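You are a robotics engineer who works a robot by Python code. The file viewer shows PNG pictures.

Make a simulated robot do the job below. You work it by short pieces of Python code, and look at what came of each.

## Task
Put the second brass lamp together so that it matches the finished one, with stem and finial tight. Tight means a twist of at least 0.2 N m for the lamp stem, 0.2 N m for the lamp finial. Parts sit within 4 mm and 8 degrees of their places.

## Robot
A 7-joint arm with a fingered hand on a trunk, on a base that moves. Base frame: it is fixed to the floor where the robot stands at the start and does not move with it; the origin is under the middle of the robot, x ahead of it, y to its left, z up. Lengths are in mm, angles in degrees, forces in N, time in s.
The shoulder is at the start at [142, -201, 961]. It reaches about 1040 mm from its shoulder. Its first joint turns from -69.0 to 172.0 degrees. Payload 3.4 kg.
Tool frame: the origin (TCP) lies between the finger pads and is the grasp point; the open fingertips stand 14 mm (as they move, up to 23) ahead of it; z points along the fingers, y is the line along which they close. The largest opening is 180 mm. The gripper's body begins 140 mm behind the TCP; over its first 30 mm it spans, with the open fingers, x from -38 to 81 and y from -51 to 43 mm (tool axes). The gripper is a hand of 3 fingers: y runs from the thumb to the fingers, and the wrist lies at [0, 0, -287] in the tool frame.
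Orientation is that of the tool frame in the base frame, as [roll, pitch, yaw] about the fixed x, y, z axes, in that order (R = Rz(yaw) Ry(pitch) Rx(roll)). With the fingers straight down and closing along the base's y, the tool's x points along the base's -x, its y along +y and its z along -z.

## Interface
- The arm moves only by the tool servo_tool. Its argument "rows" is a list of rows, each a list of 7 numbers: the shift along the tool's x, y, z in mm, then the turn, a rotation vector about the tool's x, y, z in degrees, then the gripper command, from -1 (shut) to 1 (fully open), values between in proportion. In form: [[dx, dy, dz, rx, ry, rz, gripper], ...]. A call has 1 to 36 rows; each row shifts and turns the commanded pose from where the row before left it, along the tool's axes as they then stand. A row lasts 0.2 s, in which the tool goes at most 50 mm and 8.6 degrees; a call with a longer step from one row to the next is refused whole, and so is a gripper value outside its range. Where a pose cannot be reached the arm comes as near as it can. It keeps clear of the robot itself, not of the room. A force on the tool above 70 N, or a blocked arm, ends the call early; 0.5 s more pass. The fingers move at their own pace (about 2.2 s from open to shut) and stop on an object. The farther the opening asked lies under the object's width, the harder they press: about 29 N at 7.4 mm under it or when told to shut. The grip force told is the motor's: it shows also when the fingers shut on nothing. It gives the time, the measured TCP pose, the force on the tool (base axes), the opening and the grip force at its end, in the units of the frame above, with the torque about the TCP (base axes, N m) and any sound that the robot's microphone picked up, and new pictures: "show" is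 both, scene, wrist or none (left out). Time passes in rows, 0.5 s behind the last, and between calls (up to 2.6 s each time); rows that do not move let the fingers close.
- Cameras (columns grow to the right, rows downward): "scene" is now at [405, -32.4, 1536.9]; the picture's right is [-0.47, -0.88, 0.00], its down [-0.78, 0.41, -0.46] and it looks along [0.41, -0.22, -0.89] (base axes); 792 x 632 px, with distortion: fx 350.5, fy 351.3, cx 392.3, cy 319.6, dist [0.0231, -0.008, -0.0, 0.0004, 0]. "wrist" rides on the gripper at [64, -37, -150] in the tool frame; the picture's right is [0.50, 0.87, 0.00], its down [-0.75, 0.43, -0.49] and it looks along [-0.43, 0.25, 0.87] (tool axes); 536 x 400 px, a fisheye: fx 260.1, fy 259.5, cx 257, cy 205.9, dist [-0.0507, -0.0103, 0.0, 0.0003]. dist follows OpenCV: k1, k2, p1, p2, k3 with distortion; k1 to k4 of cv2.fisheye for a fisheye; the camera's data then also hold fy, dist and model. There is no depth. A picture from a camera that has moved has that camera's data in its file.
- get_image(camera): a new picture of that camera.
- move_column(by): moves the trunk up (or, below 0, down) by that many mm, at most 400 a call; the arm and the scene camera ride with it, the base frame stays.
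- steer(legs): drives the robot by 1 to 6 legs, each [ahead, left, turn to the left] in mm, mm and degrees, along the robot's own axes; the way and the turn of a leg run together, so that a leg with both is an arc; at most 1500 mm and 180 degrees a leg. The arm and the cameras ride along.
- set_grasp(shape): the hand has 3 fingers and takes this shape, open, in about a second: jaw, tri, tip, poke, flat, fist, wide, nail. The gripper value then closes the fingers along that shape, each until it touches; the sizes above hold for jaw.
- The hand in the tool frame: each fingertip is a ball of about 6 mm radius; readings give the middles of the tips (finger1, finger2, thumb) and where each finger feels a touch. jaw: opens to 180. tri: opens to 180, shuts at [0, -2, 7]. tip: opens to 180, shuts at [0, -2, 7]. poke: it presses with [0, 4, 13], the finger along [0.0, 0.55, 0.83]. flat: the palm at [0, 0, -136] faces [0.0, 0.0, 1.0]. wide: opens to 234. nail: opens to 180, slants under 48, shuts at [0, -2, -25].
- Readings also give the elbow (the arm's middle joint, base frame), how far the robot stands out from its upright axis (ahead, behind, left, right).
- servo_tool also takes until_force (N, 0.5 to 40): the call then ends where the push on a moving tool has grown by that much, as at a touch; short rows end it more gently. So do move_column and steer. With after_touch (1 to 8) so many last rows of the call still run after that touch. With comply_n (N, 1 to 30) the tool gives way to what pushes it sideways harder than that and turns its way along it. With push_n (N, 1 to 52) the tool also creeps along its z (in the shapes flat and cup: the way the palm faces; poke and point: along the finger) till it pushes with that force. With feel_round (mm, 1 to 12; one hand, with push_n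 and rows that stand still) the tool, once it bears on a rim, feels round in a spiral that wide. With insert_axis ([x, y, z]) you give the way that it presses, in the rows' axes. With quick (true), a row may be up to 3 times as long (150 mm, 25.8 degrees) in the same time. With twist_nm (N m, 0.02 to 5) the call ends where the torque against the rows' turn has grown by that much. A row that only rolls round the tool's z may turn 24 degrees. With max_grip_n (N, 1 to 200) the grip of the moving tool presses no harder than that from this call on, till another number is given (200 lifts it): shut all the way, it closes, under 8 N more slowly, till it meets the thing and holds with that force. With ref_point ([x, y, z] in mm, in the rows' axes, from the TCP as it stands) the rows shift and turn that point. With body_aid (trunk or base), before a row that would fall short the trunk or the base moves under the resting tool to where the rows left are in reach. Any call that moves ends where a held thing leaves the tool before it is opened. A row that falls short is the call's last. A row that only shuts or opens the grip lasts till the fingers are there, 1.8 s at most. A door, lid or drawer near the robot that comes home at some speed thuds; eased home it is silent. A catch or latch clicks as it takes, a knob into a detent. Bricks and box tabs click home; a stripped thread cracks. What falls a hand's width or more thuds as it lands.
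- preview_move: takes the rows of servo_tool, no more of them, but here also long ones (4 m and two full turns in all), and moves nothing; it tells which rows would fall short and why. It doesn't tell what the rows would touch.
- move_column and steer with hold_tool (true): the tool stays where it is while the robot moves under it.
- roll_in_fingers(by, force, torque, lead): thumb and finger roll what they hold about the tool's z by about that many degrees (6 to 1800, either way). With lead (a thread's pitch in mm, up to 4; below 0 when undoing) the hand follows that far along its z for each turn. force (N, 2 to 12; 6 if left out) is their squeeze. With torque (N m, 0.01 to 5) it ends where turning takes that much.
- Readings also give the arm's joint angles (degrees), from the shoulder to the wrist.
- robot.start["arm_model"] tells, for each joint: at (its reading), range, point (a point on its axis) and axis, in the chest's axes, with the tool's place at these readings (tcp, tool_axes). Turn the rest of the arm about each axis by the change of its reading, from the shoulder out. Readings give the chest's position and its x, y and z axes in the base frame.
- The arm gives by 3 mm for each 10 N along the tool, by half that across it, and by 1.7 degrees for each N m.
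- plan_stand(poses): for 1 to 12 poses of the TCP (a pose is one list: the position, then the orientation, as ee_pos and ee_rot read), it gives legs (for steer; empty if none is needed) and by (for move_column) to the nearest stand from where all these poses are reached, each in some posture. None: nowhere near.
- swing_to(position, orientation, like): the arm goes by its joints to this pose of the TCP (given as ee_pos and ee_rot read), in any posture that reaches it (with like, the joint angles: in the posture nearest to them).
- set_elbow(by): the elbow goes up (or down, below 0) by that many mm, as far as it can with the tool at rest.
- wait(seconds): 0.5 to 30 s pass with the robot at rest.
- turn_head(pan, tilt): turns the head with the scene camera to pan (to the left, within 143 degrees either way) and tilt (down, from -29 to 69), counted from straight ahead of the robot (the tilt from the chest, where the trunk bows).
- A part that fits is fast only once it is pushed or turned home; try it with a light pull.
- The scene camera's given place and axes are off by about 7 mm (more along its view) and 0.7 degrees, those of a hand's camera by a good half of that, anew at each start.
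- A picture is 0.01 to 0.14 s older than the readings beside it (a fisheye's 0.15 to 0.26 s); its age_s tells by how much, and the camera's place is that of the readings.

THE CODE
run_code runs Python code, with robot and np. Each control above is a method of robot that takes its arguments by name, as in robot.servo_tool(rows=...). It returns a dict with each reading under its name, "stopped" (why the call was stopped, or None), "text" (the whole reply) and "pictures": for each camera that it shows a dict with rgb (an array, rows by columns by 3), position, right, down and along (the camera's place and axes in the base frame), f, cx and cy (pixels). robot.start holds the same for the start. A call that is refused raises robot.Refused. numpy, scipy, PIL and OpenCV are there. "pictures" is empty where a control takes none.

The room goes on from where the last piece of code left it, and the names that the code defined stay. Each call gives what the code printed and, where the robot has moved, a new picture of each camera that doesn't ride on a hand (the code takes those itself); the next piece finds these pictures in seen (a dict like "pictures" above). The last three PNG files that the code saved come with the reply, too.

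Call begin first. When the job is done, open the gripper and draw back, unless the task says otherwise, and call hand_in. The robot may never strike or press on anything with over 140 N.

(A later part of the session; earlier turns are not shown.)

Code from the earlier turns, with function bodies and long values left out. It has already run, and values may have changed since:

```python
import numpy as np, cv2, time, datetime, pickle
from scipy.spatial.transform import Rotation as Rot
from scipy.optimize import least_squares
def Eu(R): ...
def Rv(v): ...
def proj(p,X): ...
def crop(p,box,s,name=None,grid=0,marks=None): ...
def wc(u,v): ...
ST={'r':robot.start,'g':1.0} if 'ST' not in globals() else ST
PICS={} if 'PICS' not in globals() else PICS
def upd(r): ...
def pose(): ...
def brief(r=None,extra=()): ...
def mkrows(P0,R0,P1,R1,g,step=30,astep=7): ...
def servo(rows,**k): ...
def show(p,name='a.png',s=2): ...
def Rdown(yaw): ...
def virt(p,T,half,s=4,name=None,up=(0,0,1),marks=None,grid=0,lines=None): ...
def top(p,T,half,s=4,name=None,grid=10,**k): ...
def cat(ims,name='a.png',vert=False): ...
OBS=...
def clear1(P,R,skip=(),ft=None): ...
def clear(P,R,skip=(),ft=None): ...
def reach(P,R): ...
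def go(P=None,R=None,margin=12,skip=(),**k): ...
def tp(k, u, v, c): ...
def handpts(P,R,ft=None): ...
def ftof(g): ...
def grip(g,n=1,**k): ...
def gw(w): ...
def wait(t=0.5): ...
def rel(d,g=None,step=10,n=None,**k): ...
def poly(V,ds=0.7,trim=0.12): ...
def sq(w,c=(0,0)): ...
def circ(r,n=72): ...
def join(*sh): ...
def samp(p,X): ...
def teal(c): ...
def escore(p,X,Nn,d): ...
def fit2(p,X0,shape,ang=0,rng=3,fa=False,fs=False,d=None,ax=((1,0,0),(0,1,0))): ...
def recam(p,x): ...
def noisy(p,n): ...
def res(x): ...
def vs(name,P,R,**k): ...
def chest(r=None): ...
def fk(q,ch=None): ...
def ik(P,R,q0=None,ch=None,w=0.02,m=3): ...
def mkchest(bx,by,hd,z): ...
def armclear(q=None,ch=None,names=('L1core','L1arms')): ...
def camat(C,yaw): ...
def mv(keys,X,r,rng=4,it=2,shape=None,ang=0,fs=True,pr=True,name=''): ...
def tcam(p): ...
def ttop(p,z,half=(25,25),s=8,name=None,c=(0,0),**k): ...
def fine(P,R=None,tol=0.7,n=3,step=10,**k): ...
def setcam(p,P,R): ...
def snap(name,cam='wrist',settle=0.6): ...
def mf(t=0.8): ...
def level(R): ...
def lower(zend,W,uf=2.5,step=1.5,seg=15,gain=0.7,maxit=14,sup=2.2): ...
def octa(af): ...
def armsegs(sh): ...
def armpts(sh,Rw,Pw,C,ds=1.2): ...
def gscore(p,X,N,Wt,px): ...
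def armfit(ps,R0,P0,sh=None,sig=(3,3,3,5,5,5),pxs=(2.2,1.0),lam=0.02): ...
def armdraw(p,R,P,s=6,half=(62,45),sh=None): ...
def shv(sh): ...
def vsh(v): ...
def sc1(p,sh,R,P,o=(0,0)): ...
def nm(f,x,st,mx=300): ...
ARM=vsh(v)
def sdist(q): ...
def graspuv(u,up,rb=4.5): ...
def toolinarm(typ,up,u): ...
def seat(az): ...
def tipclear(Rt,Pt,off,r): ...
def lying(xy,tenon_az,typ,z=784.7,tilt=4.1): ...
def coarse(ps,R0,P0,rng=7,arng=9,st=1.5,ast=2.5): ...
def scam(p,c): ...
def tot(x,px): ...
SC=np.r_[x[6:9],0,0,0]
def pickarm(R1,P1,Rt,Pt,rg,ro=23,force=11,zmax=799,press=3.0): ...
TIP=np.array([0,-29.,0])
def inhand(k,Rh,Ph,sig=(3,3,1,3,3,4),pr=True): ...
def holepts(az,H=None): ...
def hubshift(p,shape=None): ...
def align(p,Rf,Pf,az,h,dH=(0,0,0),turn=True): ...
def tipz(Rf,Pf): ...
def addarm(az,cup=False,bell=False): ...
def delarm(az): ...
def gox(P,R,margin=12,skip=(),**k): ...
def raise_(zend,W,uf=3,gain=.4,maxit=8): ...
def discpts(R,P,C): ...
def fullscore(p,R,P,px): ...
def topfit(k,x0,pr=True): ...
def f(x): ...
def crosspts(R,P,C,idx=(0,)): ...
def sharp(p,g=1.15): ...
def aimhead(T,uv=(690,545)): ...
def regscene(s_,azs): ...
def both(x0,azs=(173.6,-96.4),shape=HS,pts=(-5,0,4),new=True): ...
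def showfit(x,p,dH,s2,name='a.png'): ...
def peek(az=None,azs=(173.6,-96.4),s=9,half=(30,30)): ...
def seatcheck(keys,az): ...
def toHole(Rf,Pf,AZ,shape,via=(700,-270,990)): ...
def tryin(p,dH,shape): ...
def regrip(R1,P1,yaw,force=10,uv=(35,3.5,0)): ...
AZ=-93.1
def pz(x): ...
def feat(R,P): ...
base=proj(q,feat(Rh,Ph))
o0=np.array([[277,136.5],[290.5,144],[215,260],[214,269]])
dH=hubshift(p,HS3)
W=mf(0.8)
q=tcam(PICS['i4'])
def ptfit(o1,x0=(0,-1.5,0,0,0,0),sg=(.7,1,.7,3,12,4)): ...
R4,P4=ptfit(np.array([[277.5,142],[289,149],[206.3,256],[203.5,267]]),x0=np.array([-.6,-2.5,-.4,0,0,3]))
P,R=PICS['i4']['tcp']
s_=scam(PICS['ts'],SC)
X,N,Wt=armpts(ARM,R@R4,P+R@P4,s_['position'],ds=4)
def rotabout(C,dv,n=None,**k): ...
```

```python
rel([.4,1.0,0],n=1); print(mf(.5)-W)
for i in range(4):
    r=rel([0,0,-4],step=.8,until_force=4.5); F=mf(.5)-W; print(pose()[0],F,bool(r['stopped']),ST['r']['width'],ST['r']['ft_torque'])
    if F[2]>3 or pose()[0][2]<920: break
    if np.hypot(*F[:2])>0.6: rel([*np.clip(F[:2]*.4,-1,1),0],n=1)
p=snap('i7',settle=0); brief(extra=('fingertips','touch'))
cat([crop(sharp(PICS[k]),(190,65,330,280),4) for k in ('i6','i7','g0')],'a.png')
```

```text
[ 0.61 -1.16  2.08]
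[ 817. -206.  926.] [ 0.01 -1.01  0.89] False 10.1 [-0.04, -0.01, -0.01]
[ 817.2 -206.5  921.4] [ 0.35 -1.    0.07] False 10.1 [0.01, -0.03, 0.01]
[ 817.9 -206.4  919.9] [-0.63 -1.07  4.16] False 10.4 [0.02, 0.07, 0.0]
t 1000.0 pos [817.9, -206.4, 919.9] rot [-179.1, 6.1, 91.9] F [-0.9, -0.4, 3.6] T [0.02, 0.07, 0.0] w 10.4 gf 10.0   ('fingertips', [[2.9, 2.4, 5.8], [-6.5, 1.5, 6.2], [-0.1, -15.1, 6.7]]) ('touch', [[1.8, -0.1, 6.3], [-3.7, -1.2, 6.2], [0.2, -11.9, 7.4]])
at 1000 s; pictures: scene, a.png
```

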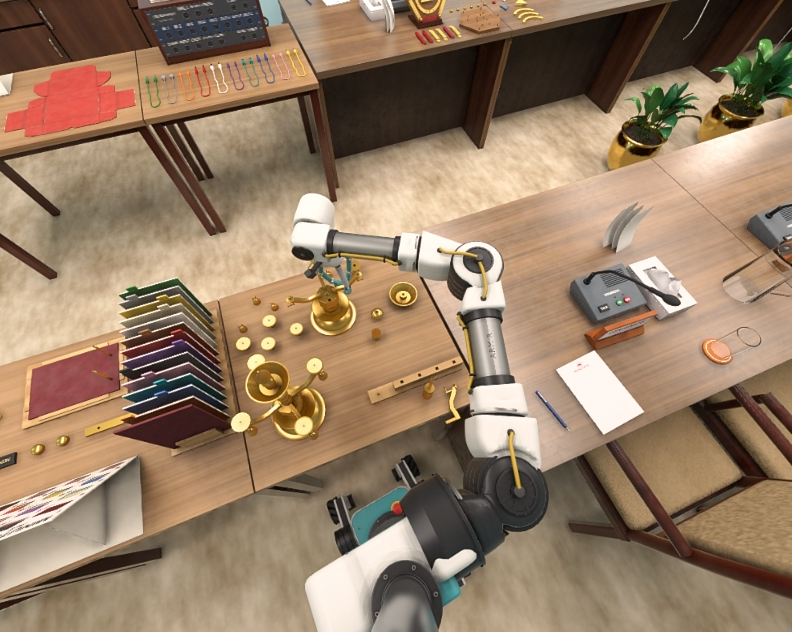

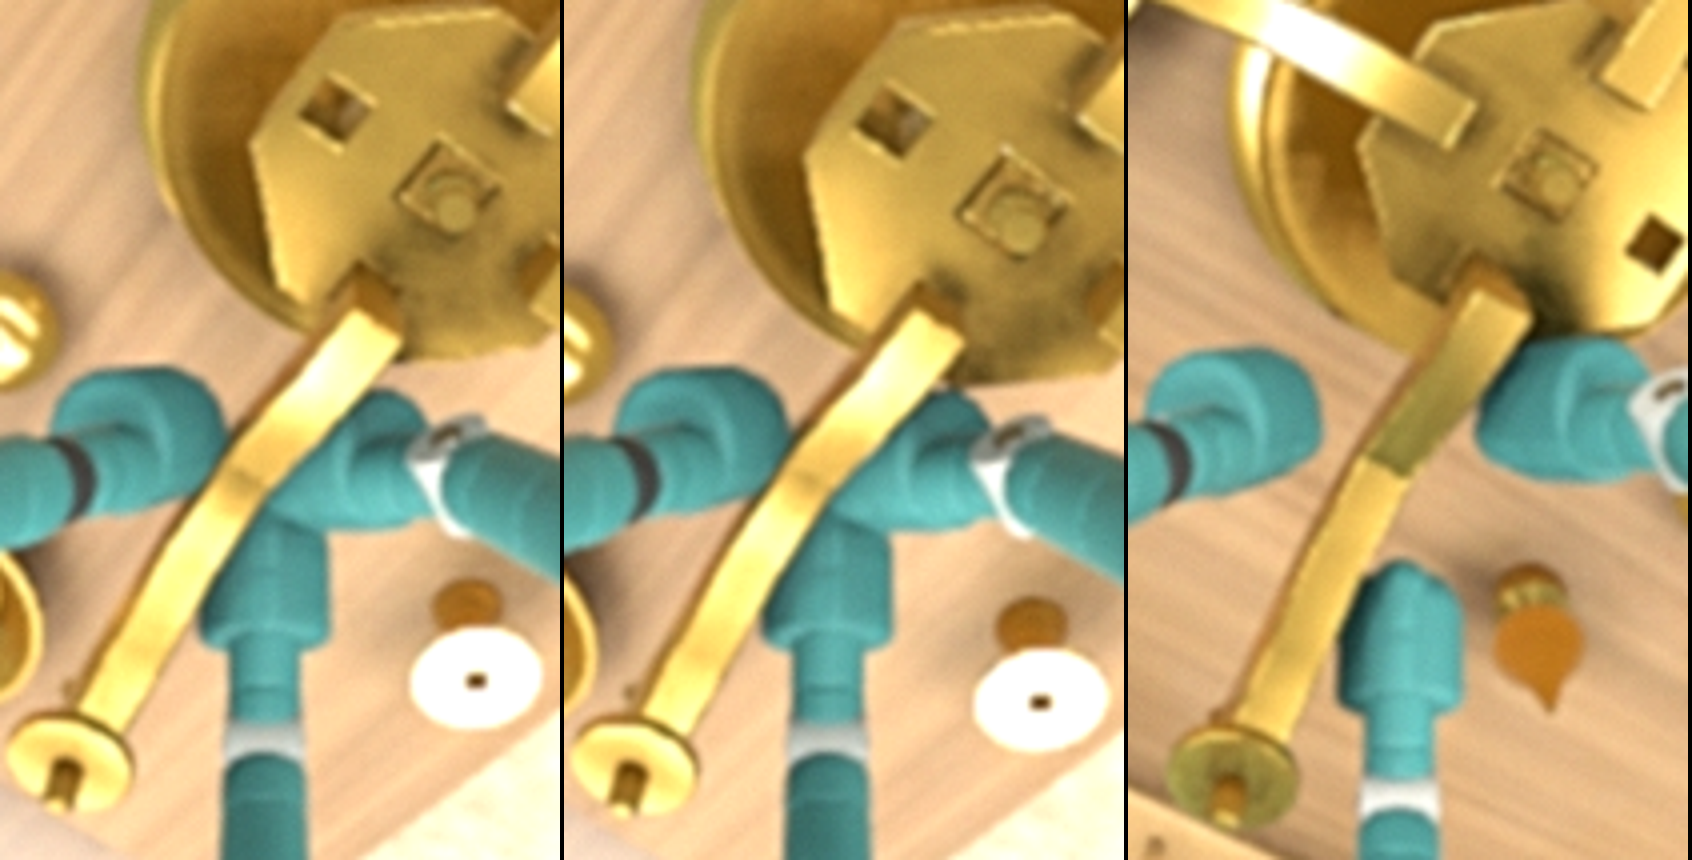

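```python
rel([0,0,.8],n=1); grip(gw(23),3); brief(extra=('fingertips','touch')); print(mf(.5))
p=snap('i8',settle=0)
r=rel([0,-1,14],step=2,until_force=2.5); brief()
r=rel([0,0,45],step=6,until_force=3); brief()
addarm(-93.1)
vs('c0',[815,-215,1010],Rdown(87),g=gw(100))
vs('c1',[770,-235,1010],Rdown(87))
vs('c2',[870,-235,1010],Rdown(87))
X=seatcheck(['c0','c1','c2'],-93.1)
cat([crop(sharp(PICS['i8']),(190,65,330,280),3.7),crop(PICS['c0'],(100,0,420,260),3.06)],'a.png')
```

```text
t 1002.1 pos [816.3, -207.1, 918.5] rot [-179.1, 6.1, 91.9] F [0.7, 0.6, -0.9] T [0.06, 0.02, -0.01] w 24.4 gf 0.0   ('fingertips', [[16.8, 8.7, 7.0], [-15.2, 9.4, 7.4], [0.2, -18.4, 6.5]]) ('touch', None)
[ 0.09  0.05 -0.09]
t 1004.7 pos [816.5, -208.2, 931.5] rot [-179.1, 6.1, 91.9] F [0.1, -0.2, -0.4] T [0.05, 0.01, 0.0] w 23.6 gf 0.0  
t 1007.3 pos [817.5, -208.8, 977.0] rot [-179.1, 6.1, 91.9] F [0.3, 0.9, 0.3] T [-0.02, 0.03, 0.02] w 23.5 gf 0.1  
-93.1 disc [ 807.27 -250.97  950.07] off [-0.52  2.27  1.12]
at 1012 s; pictures: scene, a.png
```

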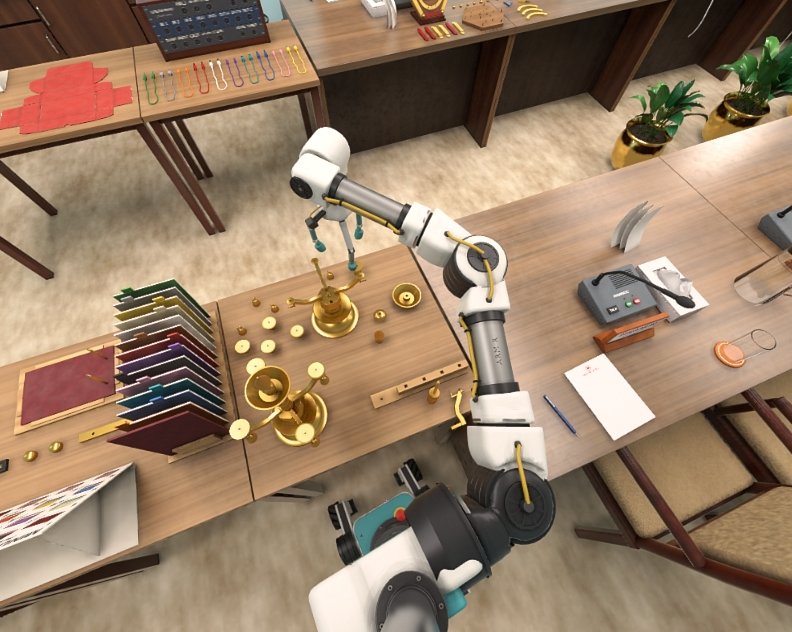

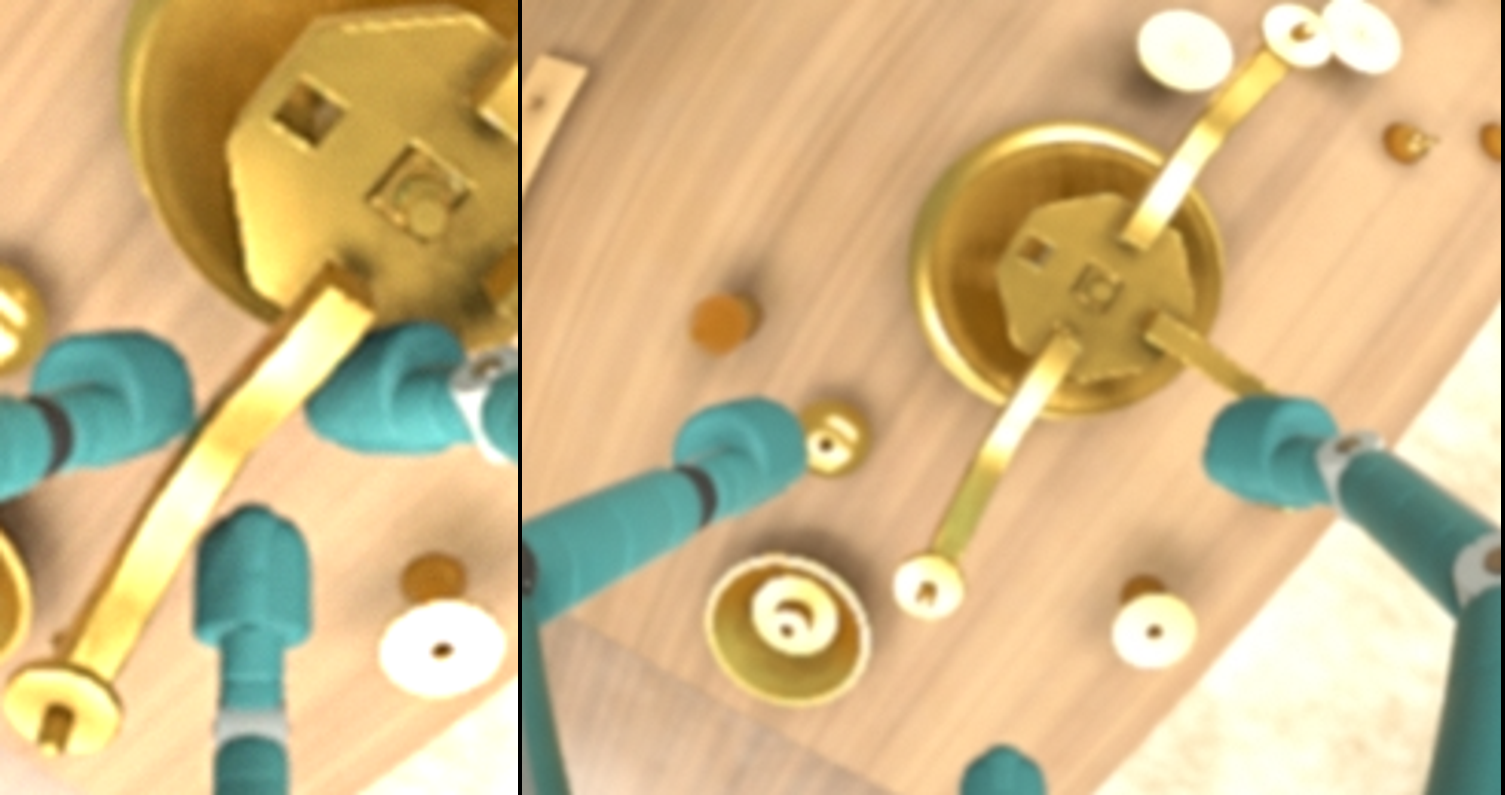

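```python
go([720,-260,1030],Rdown(87),quiet=True)
r=upd(robot.steer(legs=[[-130,0,0]])); brief(); print(r['text'][:900])
print({k:v for k,v in OBS.items() if k.startswith(('stem','peg'))})
p=vs('d0',[470,-350,1000],Rdown(87)); show(p,'a.png',2)
```

```text
t 1016.2 pos [591.1, -258.3, 1030.2] rot [-179.9, -0.1, 87.2] F [0.0, -0.5, -0.9] T [0.0, -0.02, 0.01] w 99.5 gf 0.0  
time_s: 1016.2
ee_pos: [591.1, -258.3, 1030.2]
ee_rot: [-179.9, -0.1, 87.2]
contact_force: [0.0, -0.5, -0.9]
ft_torque: [0.0, -0.02, 0.01]
width: 99.5
grasp_force: 0.0
shape: jaw
fingertips: [[49.5, 28.3, 7.2], [-49.3, 28.6, 8.2], [-0.3, -56.4, 6.8]]
joint angles: [115.8, 48.4, -88.0, 104.6, 106.2, -102.3, 61.2]
elbow: [321.5, -497.8, 1236.7]
trunk travel left (down, up): [-253.0, 289.0]
robot x, y, heading: [-0.0, -28.6, 0.2]
stands out: [643.0, 278.0, 260.0, 546.0]
chest position: [41.5, -34.8, 1146.9]
chest axes: [[0.9923, 0.0054, -0.1241], [-0.0049, 1.0, 0.0044], [0.1241, -0.0037, 0.9923]]
head pan, tilt: [-27.7, 62.2]
{'stem': (448, -287, 15, 770, 852), 'stemrod': (448, -287, 6, 770, 946), 'peg': (516, -160, 4, 770, 805)}
at 1019 s; pictures: scene, a.png
```

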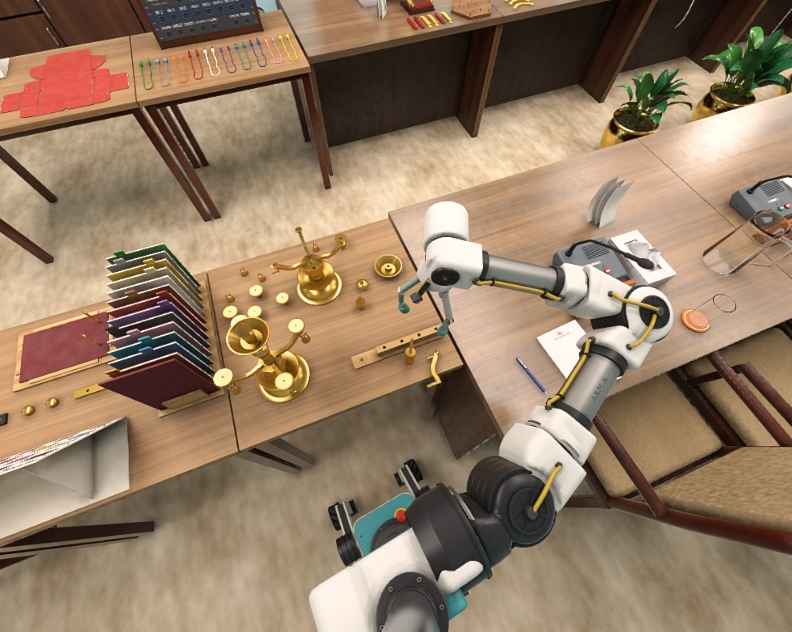

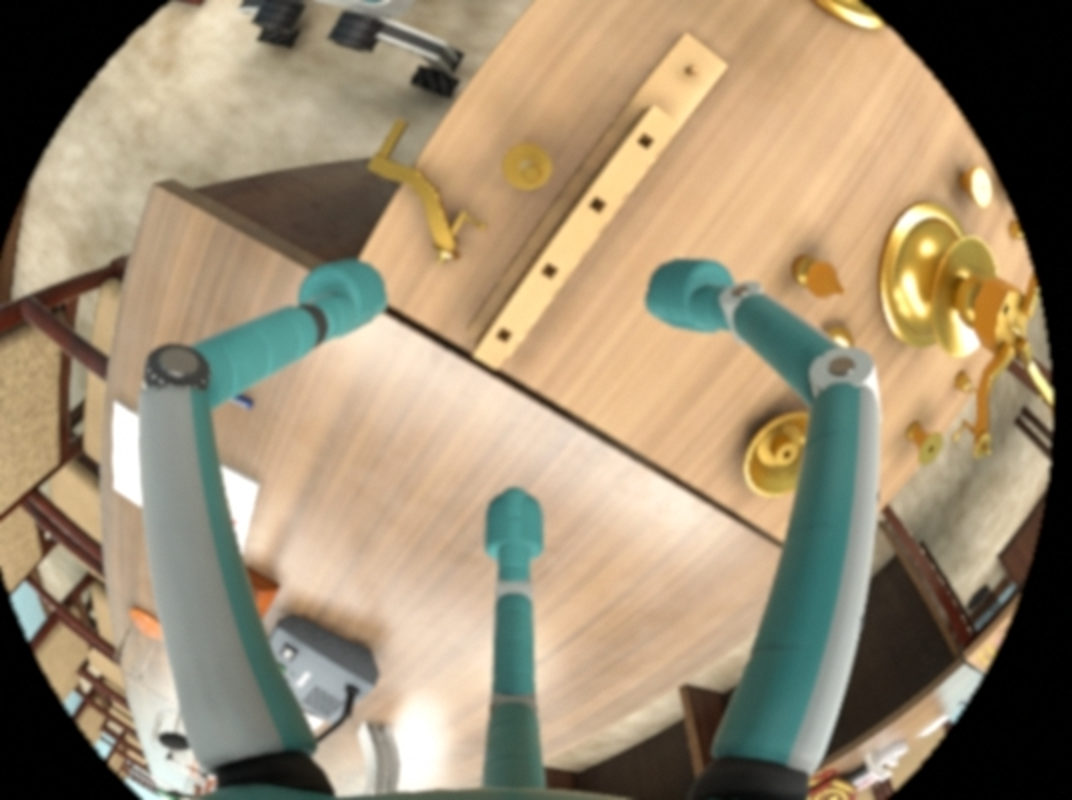

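```python
p1=vs('d1',[420,-410,930],Rdown(87),margin=15)
cat([top(sharp(PICS[k]),[400,-335,785],(70,75),4.5) for k in ('d0','d1')],'a.png')
```

```text
at 1021 s; pictures: scene, a.png
```

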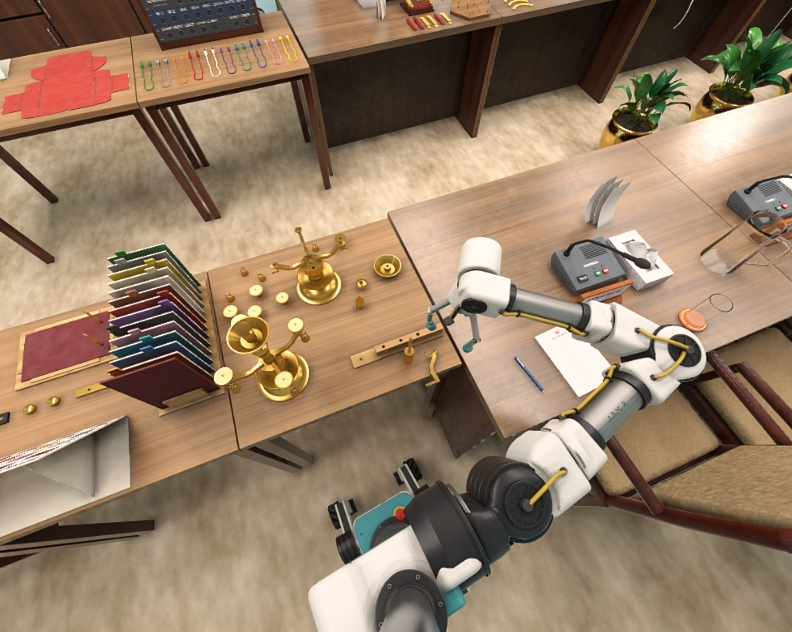

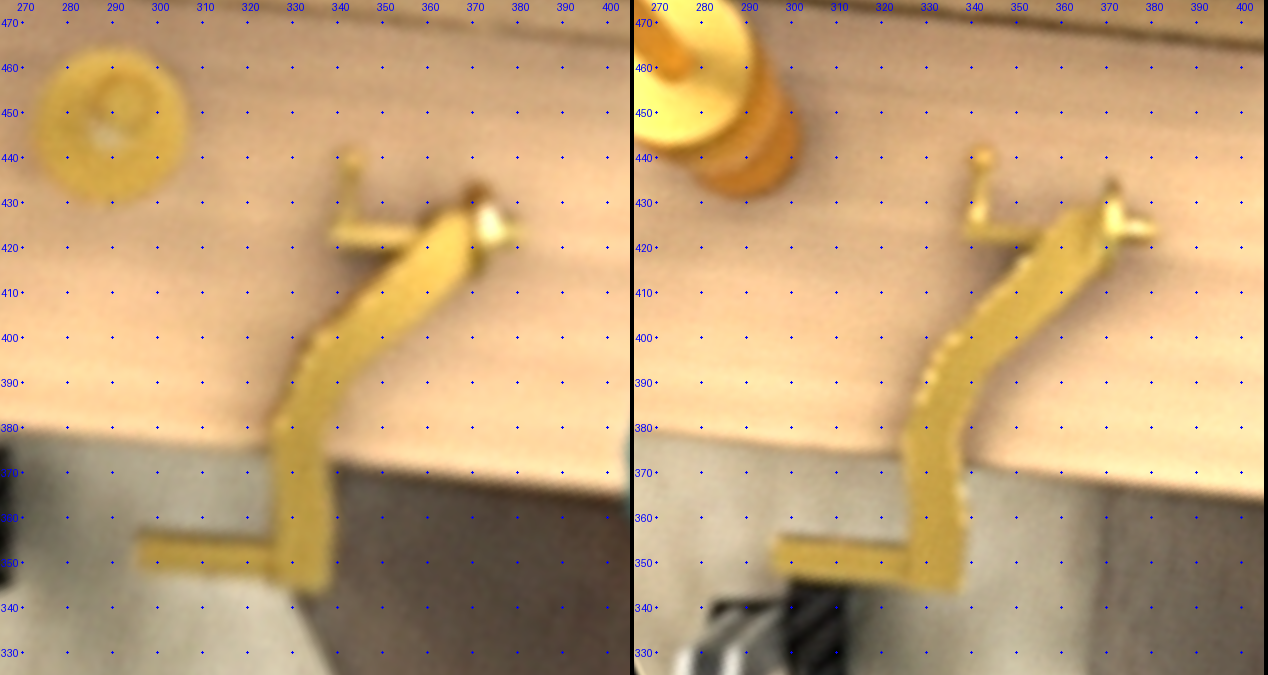

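```python
R1,P1=lying((350.5,-325.5),86,'A')
ps=[PICS['d0'],PICS['d1']]
R1,P1=coarse(ps,R1,P1,rng=3,arng=5,st=1,ast=1.7)
R1,P1,sc_,x=armfit(ps,R1,P1,sig=(2,2,.5,1,1,2),pxs=(1.0,)); print(P1,R1,sc_,x)
Rt,Pt=toolinarm('A',True,40); Rg=R1@Rt; Pg=P1+R1@Pt
print('grasp',Pg,Eu(Rg),graspuv(40,True))
for w in (23,33): print(w,clear1(Pg,Rg,ft=ftof(gw(w))),(Pg+ftof(gw(w))@Rg.T).round(0))
print(reach(Pg+[0,0,170],Rg),reach(Pg,Rg))
cat([armdraw(p,R1,P1,5) for p in ps],'a.png')
```

```text
[ 350.1  -325.53  784.55] [[ 0.99 -0.1   0.07]
 [-0.09 -1.   -0.02]
 [ 0.08  0.02 -1.  ]] 6.402023135925703 [-0.49 -0.03 -0.01 -0.17  0.2  -0.32]
grasp [ 389.05 -331.69  794.58] [179.37   4.36 154.98] [ 2.53 12.78 19.51]
23 (17.5, 'stem') [[ 379. -317.  787.]
 [ 407. -330.  789.]
 [ 382. -348.  787.]]
33 (16.9, 'stem') [[ 376. -313.  786.]
 [ 412. -330.  789.]
 [ 380. -353.  787.]]
(False, 'would fall short: row 8, 9 (row 8: joint 4 at its end (1 is at the shoulder); short by 10.0 mm and 7.0 degrees; another posture of the arm reaches the last pose; with body_aid the robot looks for a place from which the rows are in reach)') (False, 'would fall short: row 7, 8, 9 (row 7: joint 4 at its end (1 is at the shoulder); short by 18.0 mm and 8.0 degrees; another posture of the arm reaches the last pose; with body_aid the robot looks for a place from which the rows are in reach)')
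at 1021 s; pictures: scene, a.png
```

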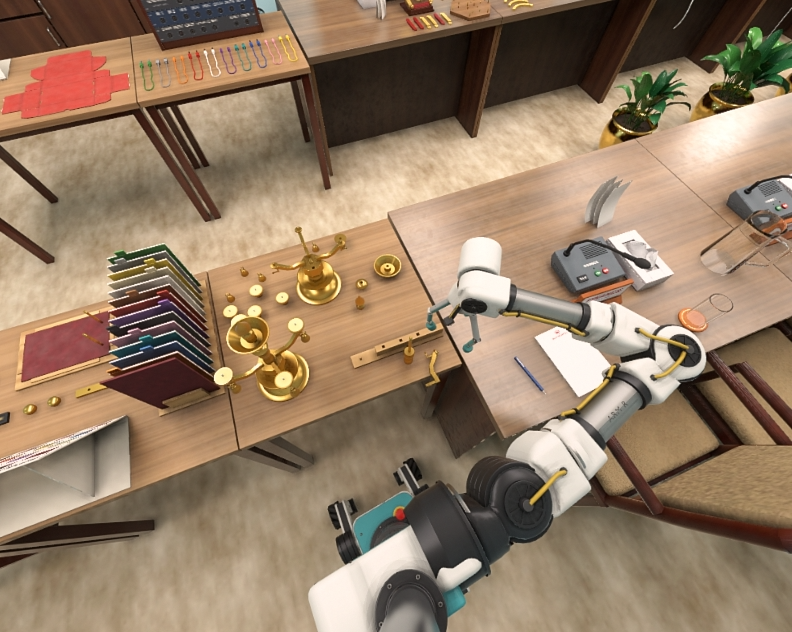

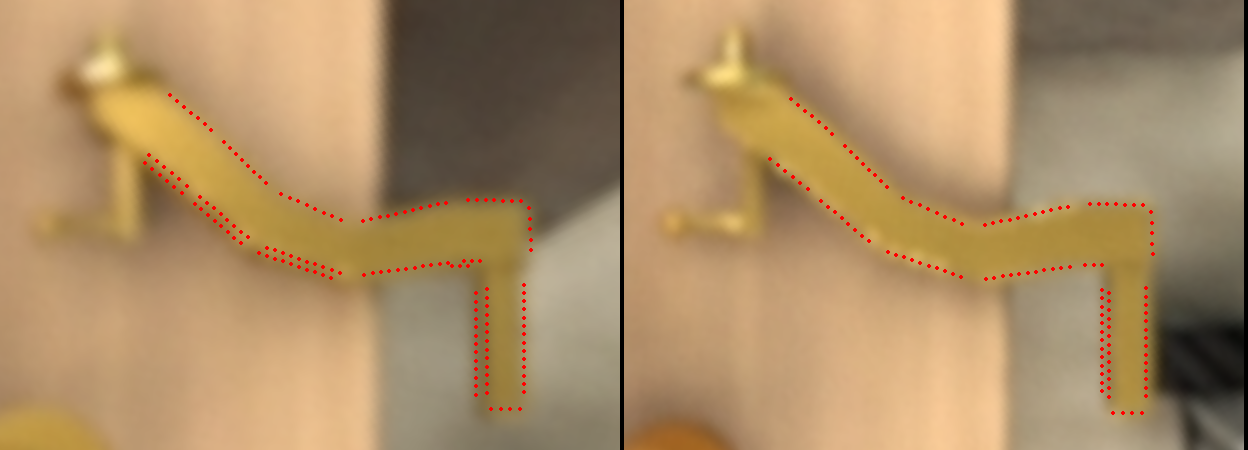

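```python
R1,P1=lying((350.1,-325.5),85,'A',z=781.7,tilt=6.5)
R1,P1,sc_,x=armfit(ps,R1,P1,sig=(2,2,.5,1,1,2),pxs=(1.6,1.0,)); print(P1,R1,sc_,x)
Rg=R1@Rt; Pg=P1+R1@Pt; print('grasp',Pg,Eu(Rg),(Pg+ftof(gw(13))@Rg.T).round(1))
upd(robot.move_column(by=130)); brief(extra=('chest position','joint angles','elbow'))
print(reach(Pg+[0,0,190],Rg),reach(Pg,Rg))
cat([armdraw(p,R1,P1,5) for p in ps],'a.png')
```

```text
[ 349.75 -325.69  781.76] [[ 0.99 -0.09  0.11]
 [-0.09 -1.   -0.03]
 [ 0.11  0.02 -0.99]] 6.405949389944041 [-0.32  0.19 -0.06 -0.19 -0.07 -0.05]
grasp [ 388.36 -331.43  793.24] [178.78   6.39 155.46] [[ 381.6 -321.   785.2]
 [ 402.  -330.3  787.7]
 [ 383.8 -343.4  786. ]]
t 1024.2 pos [419.4, -411.8, 1058.4] rot [179.7, -0.1, 86.7] F [0.7, 0.0, -0.5] T [-0.02, 0.02, -0.01] w 99.5 gf 0.1   ('chest position', [8.2, -38.3, 1286.0]) ('joint angles', [67.4, 80.3, -53.4, 130.7, 95.3, -102.6, 53.2]) ('elbow', [120.2, -607.2, 1269.5])
(False, 'would fall short: row 8, 9 (row 8: joint 4 at its end (1 is at the shoulder); short by 7.0 mm and 4.0 degrees; another posture of the arm reaches the last pose; with body_aid the robot looks for a place from which the rows are in reach)') (True, 'every row is in reach')
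at 1024 s; pictures: scene, a.png
```

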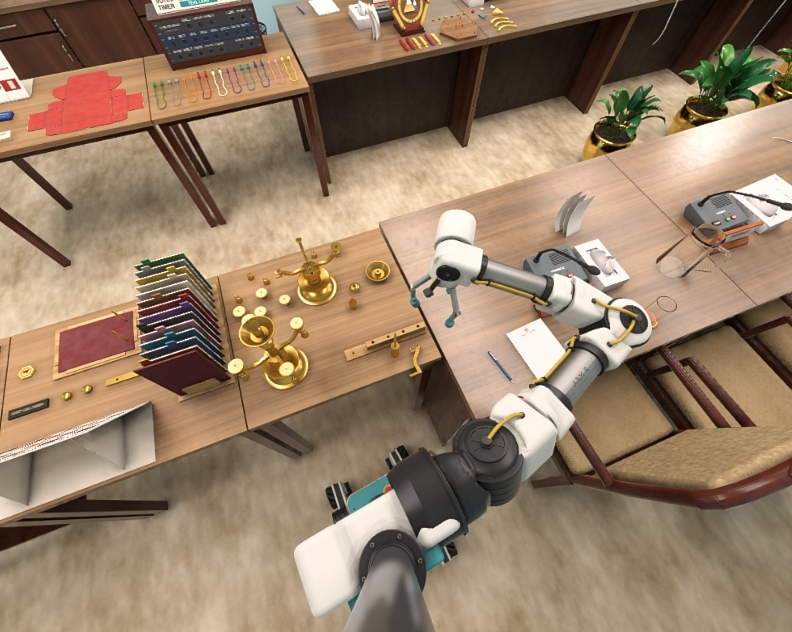

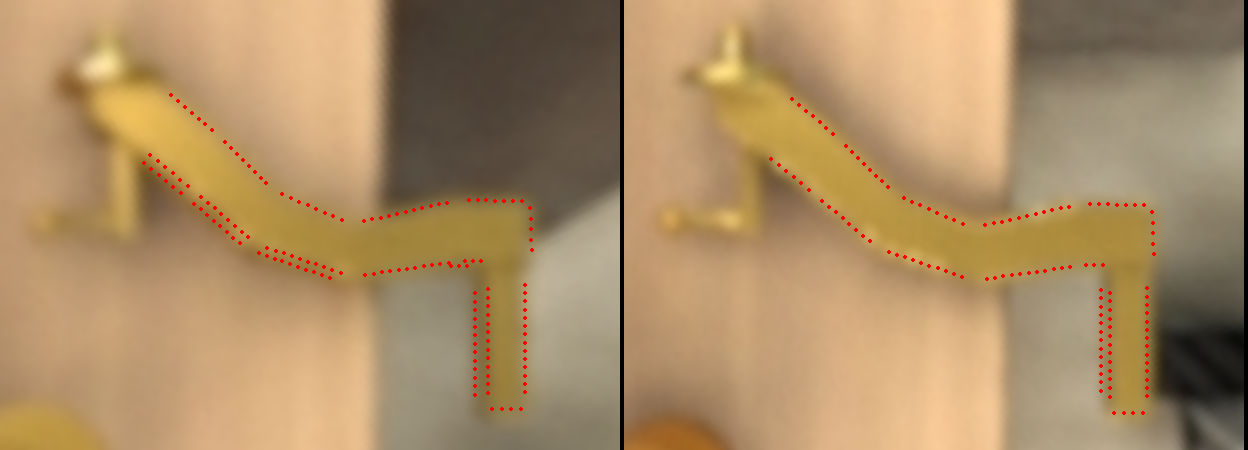

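```python
go([415,-420,900],Rg,quiet=True,g=gw(36)); grip(gw(36),2)
go(Pg+[0,-20,50],Rg,quiet=True); go(Pg+[0,0,22],Rg,step=10,margin=10)
p=snap('t'); brief(extra=('joint angles','fingertips'))
R2,P2,sc_,x=armfit([p],R1,P1,sig=(2,2,.3,.5,.5,2),pxs=(1.0,)); print(x)
cat([crop(p,(100,0,436,330),2.2),armdraw(p,R2,P2,5)],'a.png')
```

```text
t 1030.2 pos [387.4, -334.4, 815.4] rot [179.2, 6.1, 155.6] F [0.3, 0.0, 0.4] T [0.0, -0.01, -0.02] w 36.4 gf 0.0  
t 1030.8 pos [387.3, -334.3, 815.1] rot [179.2, 6.1, 155.6] F [0.4, 0.2, 1.2] T [0.0, 0.03, -0.02] w 36.4 gf 0.0   ('joint angles', [39.7, 73.6, -72.5, 136.5, 50.5, -77.7, 0.1]) ('fingertips', [[21.3, 12.3, 6.9], [-21.2, 11.8, 6.8], [0.5, -23.2, 7.4]])
[ 0.89  0.86 -0.02  0.13  0.24  0.29]
at 1031 s; pictures: scene, a.png
```

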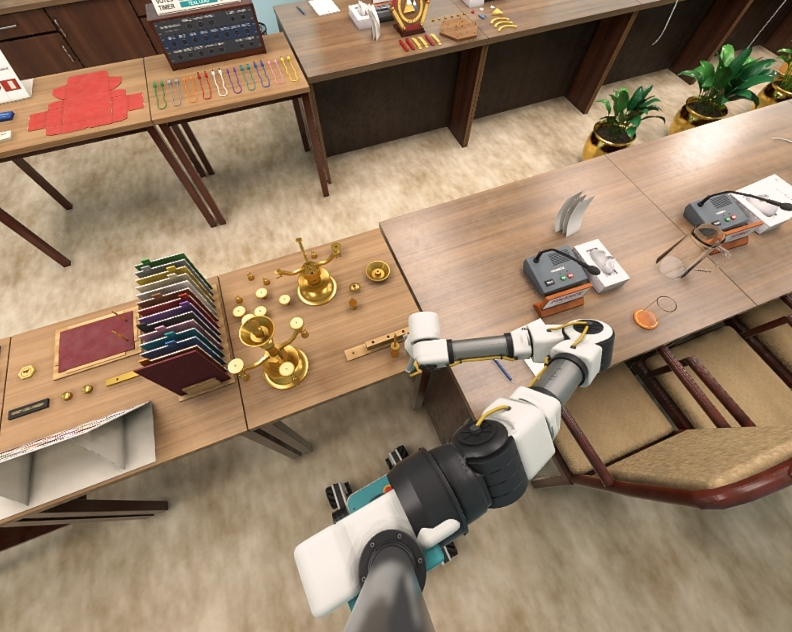

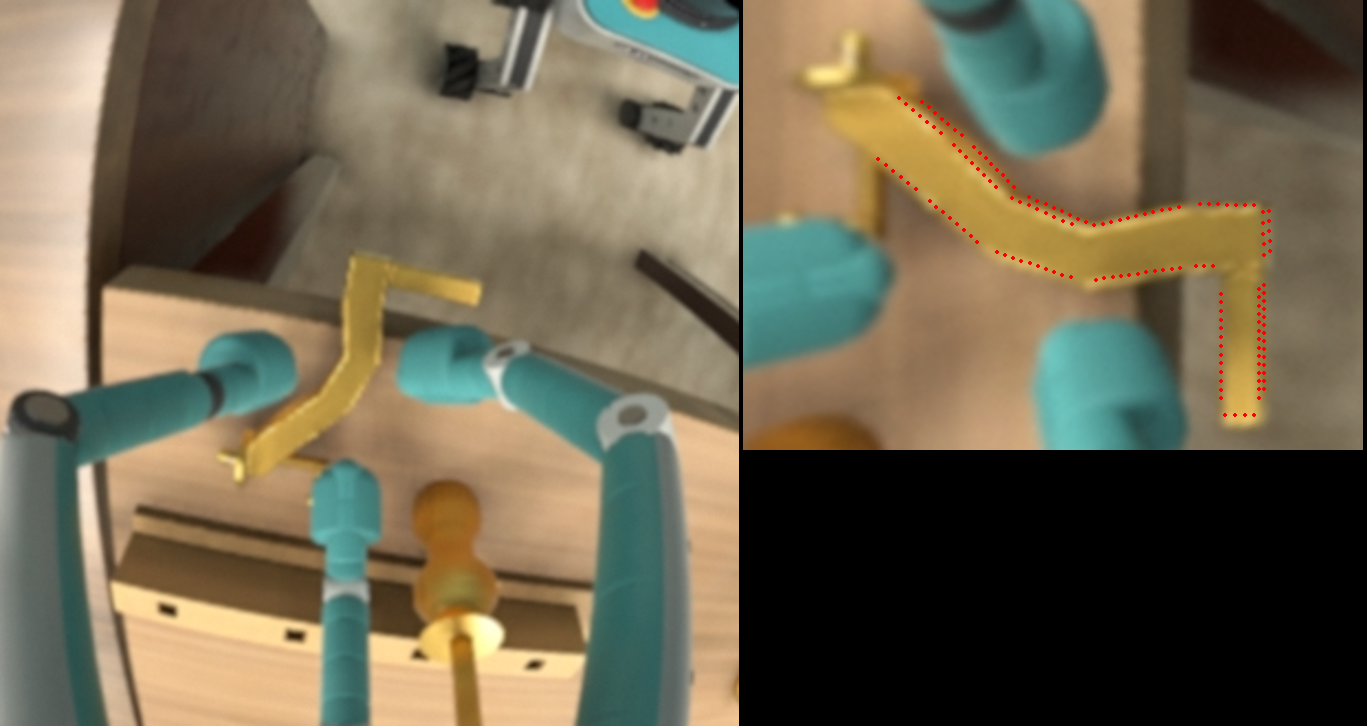

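```python
out=pickarm(R2,P2,Rt,Pt,12.8,press=3.5,force=10)
print(out)
if out: Rh,Ph=out
cat([crop(PICS[k],(160,90,360,280),3.3) for k in ('g0','g1')],'a.png')
```

```text
fit [ 0.16  0.16 -0.03  0.12  0.23  0.04] d [  0.91   1.28 -21.98] clear [12.8, 12.5, 14.7]
t 1035.4 pos [388.8, -332.8, 797.4] rot [179.0, 6.1, 155.6] F [-1.6, 0.4, 1.7] T [0.02, 0.05, -0.01] w 33.3 gf 0.0 STOP: stopped in row 7: the force on the tool changed by as much as was asked; the commanded pose now lies on the row's line, as far along as the tool got ('touch', [[21.5, 7.9, 15.7], None, None])
tcp in arm [ 40.58   3.14 -10.77] want [40.    2.53 -7.  ]
pressed [ 387.7 -332.8  795.6] [-0.62  0.42  1.17] [[15.2, 4.5, 14.5], None, None]
t 1042.5 pos [389.1, -331.0, 795.1] rot [179.2, 6.2, 155.6] F [0.2, 0.4, 0.9] T [0.01, 0.02, 0.04] w 14.2 gf 10.2   ('touch', [[4.7, 0.6, 6.6], [-4.7, 0.6, 6.4], [0.5, -10.8, 7.4]]) ('fingertips', [[4.6, 4.6, 5.9], [-5.3, 4.4, 5.6], [-0.3, -14.8, 7.9]]) ('mean force', [-0.13, 0.16, 0.0])
(array([[-0.94, -0.33, -0.01],
       [ 0.33, -0.94,  0.02],
       [-0.02,  0.01,  1.  ]]), array([ 38.45, -11.91,   9.77]))
at 1042 s; pictures: scene, a.png
```

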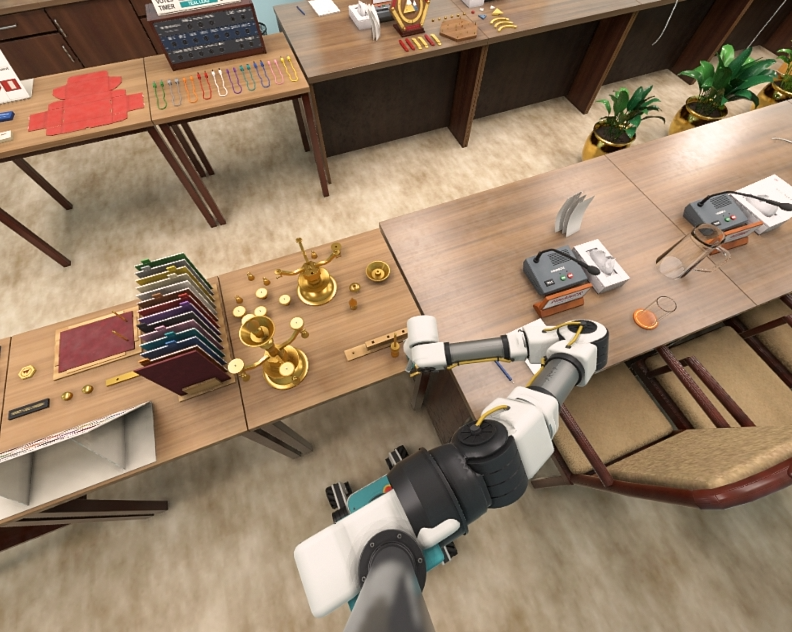

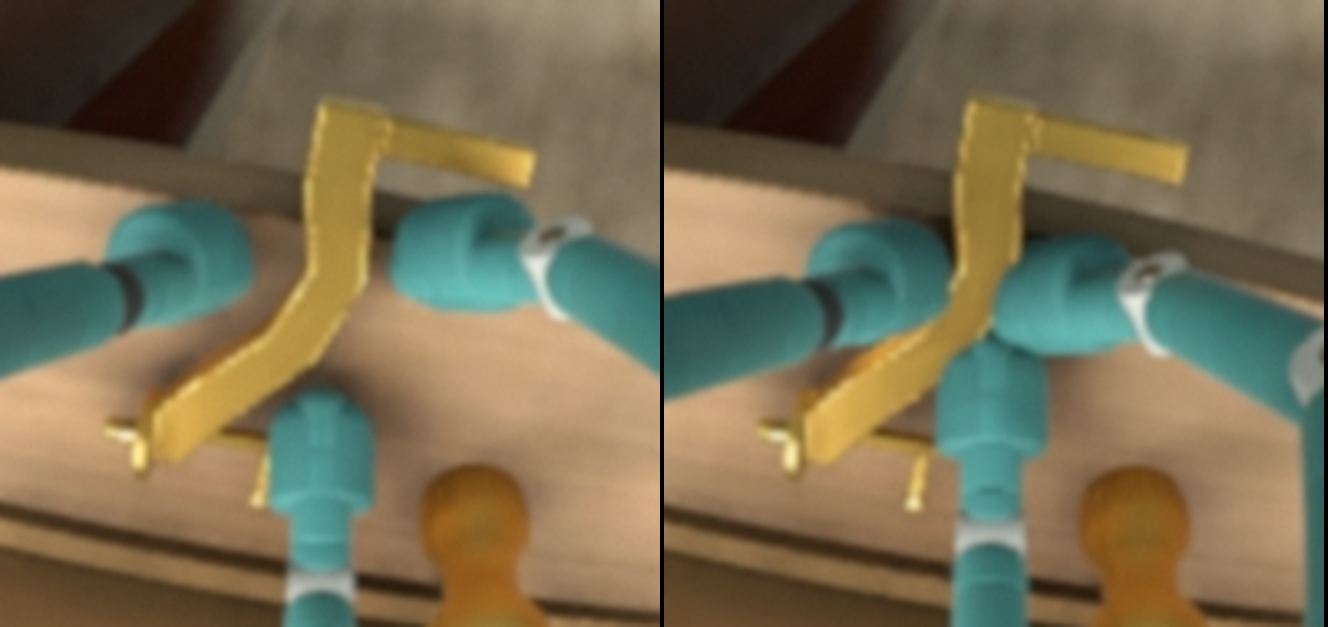

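```python
rel([0,0,5],step=1); P,R=pose()
Ra_,Pa_=R@Rh,P+R@Ph
Rn,Pn=lying((381,-335),60,'A')
Rg2=Rn@Rh.T; Pg2=Pn-Rg2@Ph
print(Pg2,Eu(Rg2),clear(Pg2+[0,0,5],Rg2),[(Pn+Rn@np.array(v)).round(0) for v in ([-4.5,0,0],[-4.5,12,0],[0,-29,0],[78.3,47,0],[91.5,9,0])])
p=snap('g2'); brief(extra=('touch','fingertips'))
crop(p,(160,90,360,280),3.3,'a.png')
```

```text
[ 414.66 -355.91  796.75] [-179.61    3.55  130.56] (21.9, 'stem') [array([ 377., -333.,  784.]), array([ 371., -343.,  785.]), array([ 396., -310.,  784.]), array([ 425., -415.,  791.]), array([ 456., -388.,  791.])]
t 1045.0 pos [390.2, -331.9, 800.2] rot [179.2, 6.2, 155.6] F [-0.3, -0.1, -0.6] T [0.04, -0.01, -0.02] w 13.5 gf 10.3   ('touch', [[3.1, 2.6, 5.6], [-2.8, 2.0, 6.2], [-0.2, -11.4, 7.3]]) ('fingertips', [[4.6, 4.6, 5.9], [-5.5, 5.1, 5.0], [-0.3, -14.8, 7.9]])
at 1045 s; pictures: scene, a.png
```

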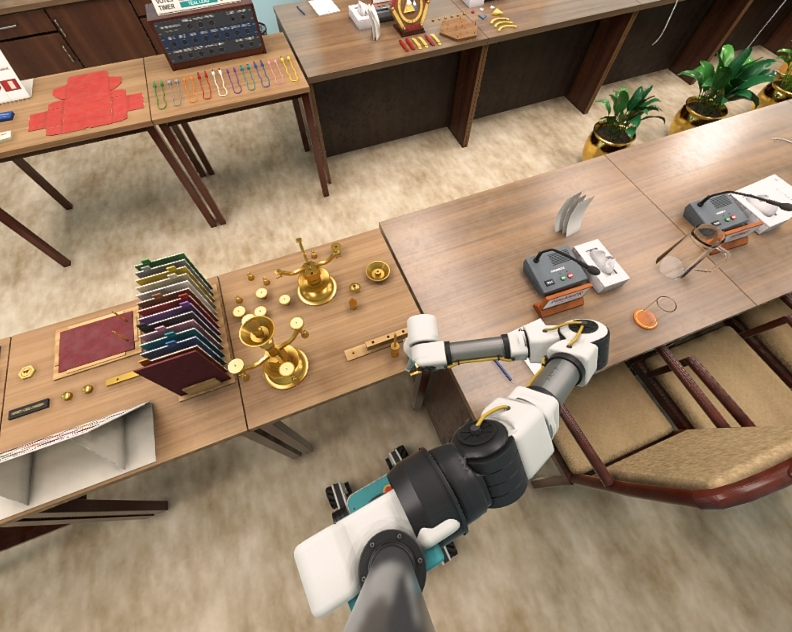

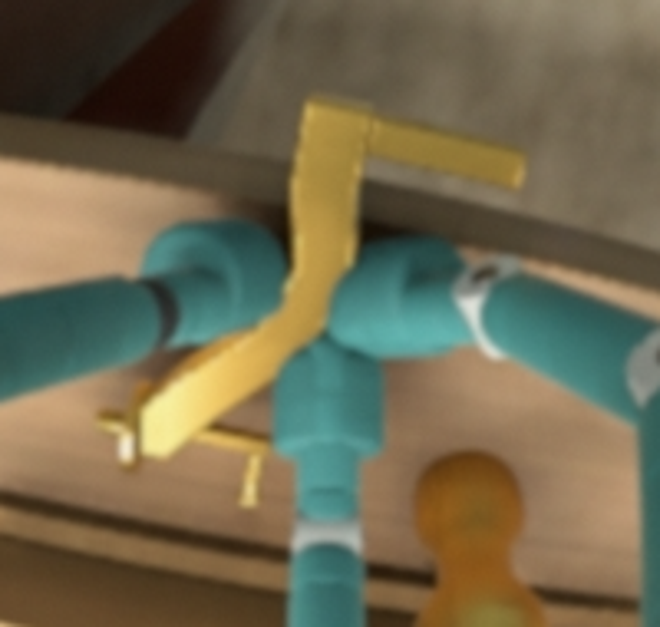

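```python
Rn,Pn=lying((383,-331),60,'A'); Rg2=Rn@Rh.T; Pg2=Pn-Rg2@Ph
W=mf(.5)
P,R=pose(); go([P[0]+12,P[1]-10,802.5],Rv([0,2.4,0])@R,step=4,astep=2,margin=10,quiet=True,until_force=2.5); brief()
go(Pg2+[0,0,5.5],Rg2,step=4,astep=3,margin=10,until_force=2.5)
p=snap('g3'); brief(extra=('touch','fingertips'))
crop(p,(160,90,360,280),3.3,'a.png')
```

```text
t 1046.8 pos [402.4, -341.0, 804.7] rot [179.8, 4.4, 155.7] F [0.3, 0.2, -0.7] T [-0.01, 0.02, 0.04] w 13.4 gf 9.9  
t 1049.1 pos [415.7, -353.2, 801.8] rot [-179.1, 3.4, 130.7] F [-0.2, -0.5, -1.1] T [-0.03, -0.03, 0.0] w 13.4 gf 10.3  
t 1049.7 pos [415.7, -353.1, 801.8] rot [-179.1, 3.4, 130.7] F [-0.8, -1.0, -1.3] T [0.0, -0.04, 0.01] w 13.4 gf 9.9   ('touch', [[3.4, 3.5, 6.2], [-3.0, 3.4, 6.1], [0.5, -10.8, 6.6]]) ('fingertips', [[4.6, 4.6, 5.9], [-5.5, 5.1, 5.0], [-0.1, -13.9, 6.7]])
at 1050 s; pictures: scene, a.png
```

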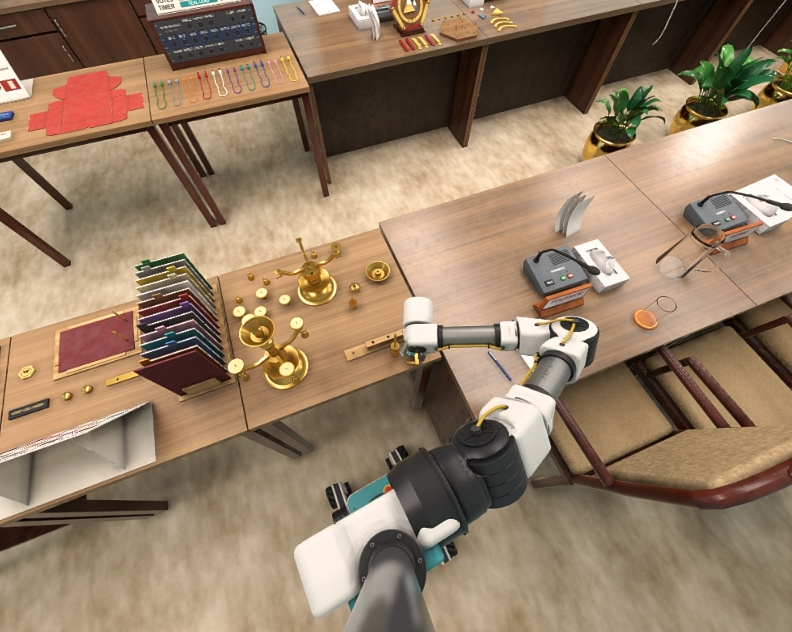

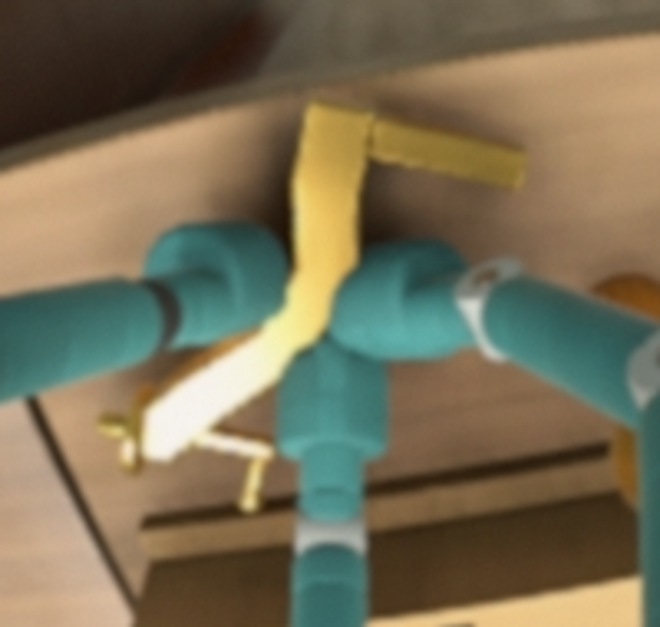

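```python
r=rel([0,0,-7],step=.7,until_force=2.2); brief(extra=('touch',))
grip(gw(24),3); brief(extra=('touch','fingertips'))
p=snap('g0'); P,R=p['tcp']
Rq,Pq=coarse([p],*lying((383,-331),60,'A'),rng=3,arng=5,st=1,ast=1.7)
R2,P2,sc_,x=armfit([p],Rq,Pq,sig=(2,2,.3,.5,.5,2),pxs=(1.0,)); print(P2,x,'tcp in arm',R2.T@(P-P2),'want',Pt,Rot.from_matrix(R.T@R2@Rt).as_rotvec(degrees=True))
cat([crop(p,(160,90,360,280),2.4),armdraw(p,R2,P2,5)],'a.png')
```

```text
t 1052.3 pos [416.4, -354.0, 796.8] rot [-179.1, 3.4, 130.7] F [-0.5, 0.8, -0.1] T [0.02, 0.04, 0.01] w 13.6 gf 9.9 STOP: stopped in row 10: the force on the tool changed by as much as was asked; the commanded pose now lies on the row's line, as far along as the tool got ('touch', [[2.4, 3.1, 6.2], [-2.9, 2.5, 5.0], [-0.9, -10.5, 7.2]])
t 1054.0 pos [416.5, -354.3, 797.1] rot [-179.1, 3.4, 130.7] F [0.0, 0.2, -0.5] T [0.01, 0.02, 0.0] w 24.3 gf 0.1   ('touch', None) ('fingertips', [[15.7, 9.2, 7.5], [-14.2, 8.9, 6.8], [0.3, -18.5, 6.6]])
[ 381.68 -333.25  784.6 ] [-0.02  0.54 -0.05  0.03  0.3  -0.22] tcp in arm [40.99  0.74 -9.31] want [40.    2.53 -7.  ] [-1.61 -0.95  0.11]
at 1055 s; pictures: scene, a.png
```

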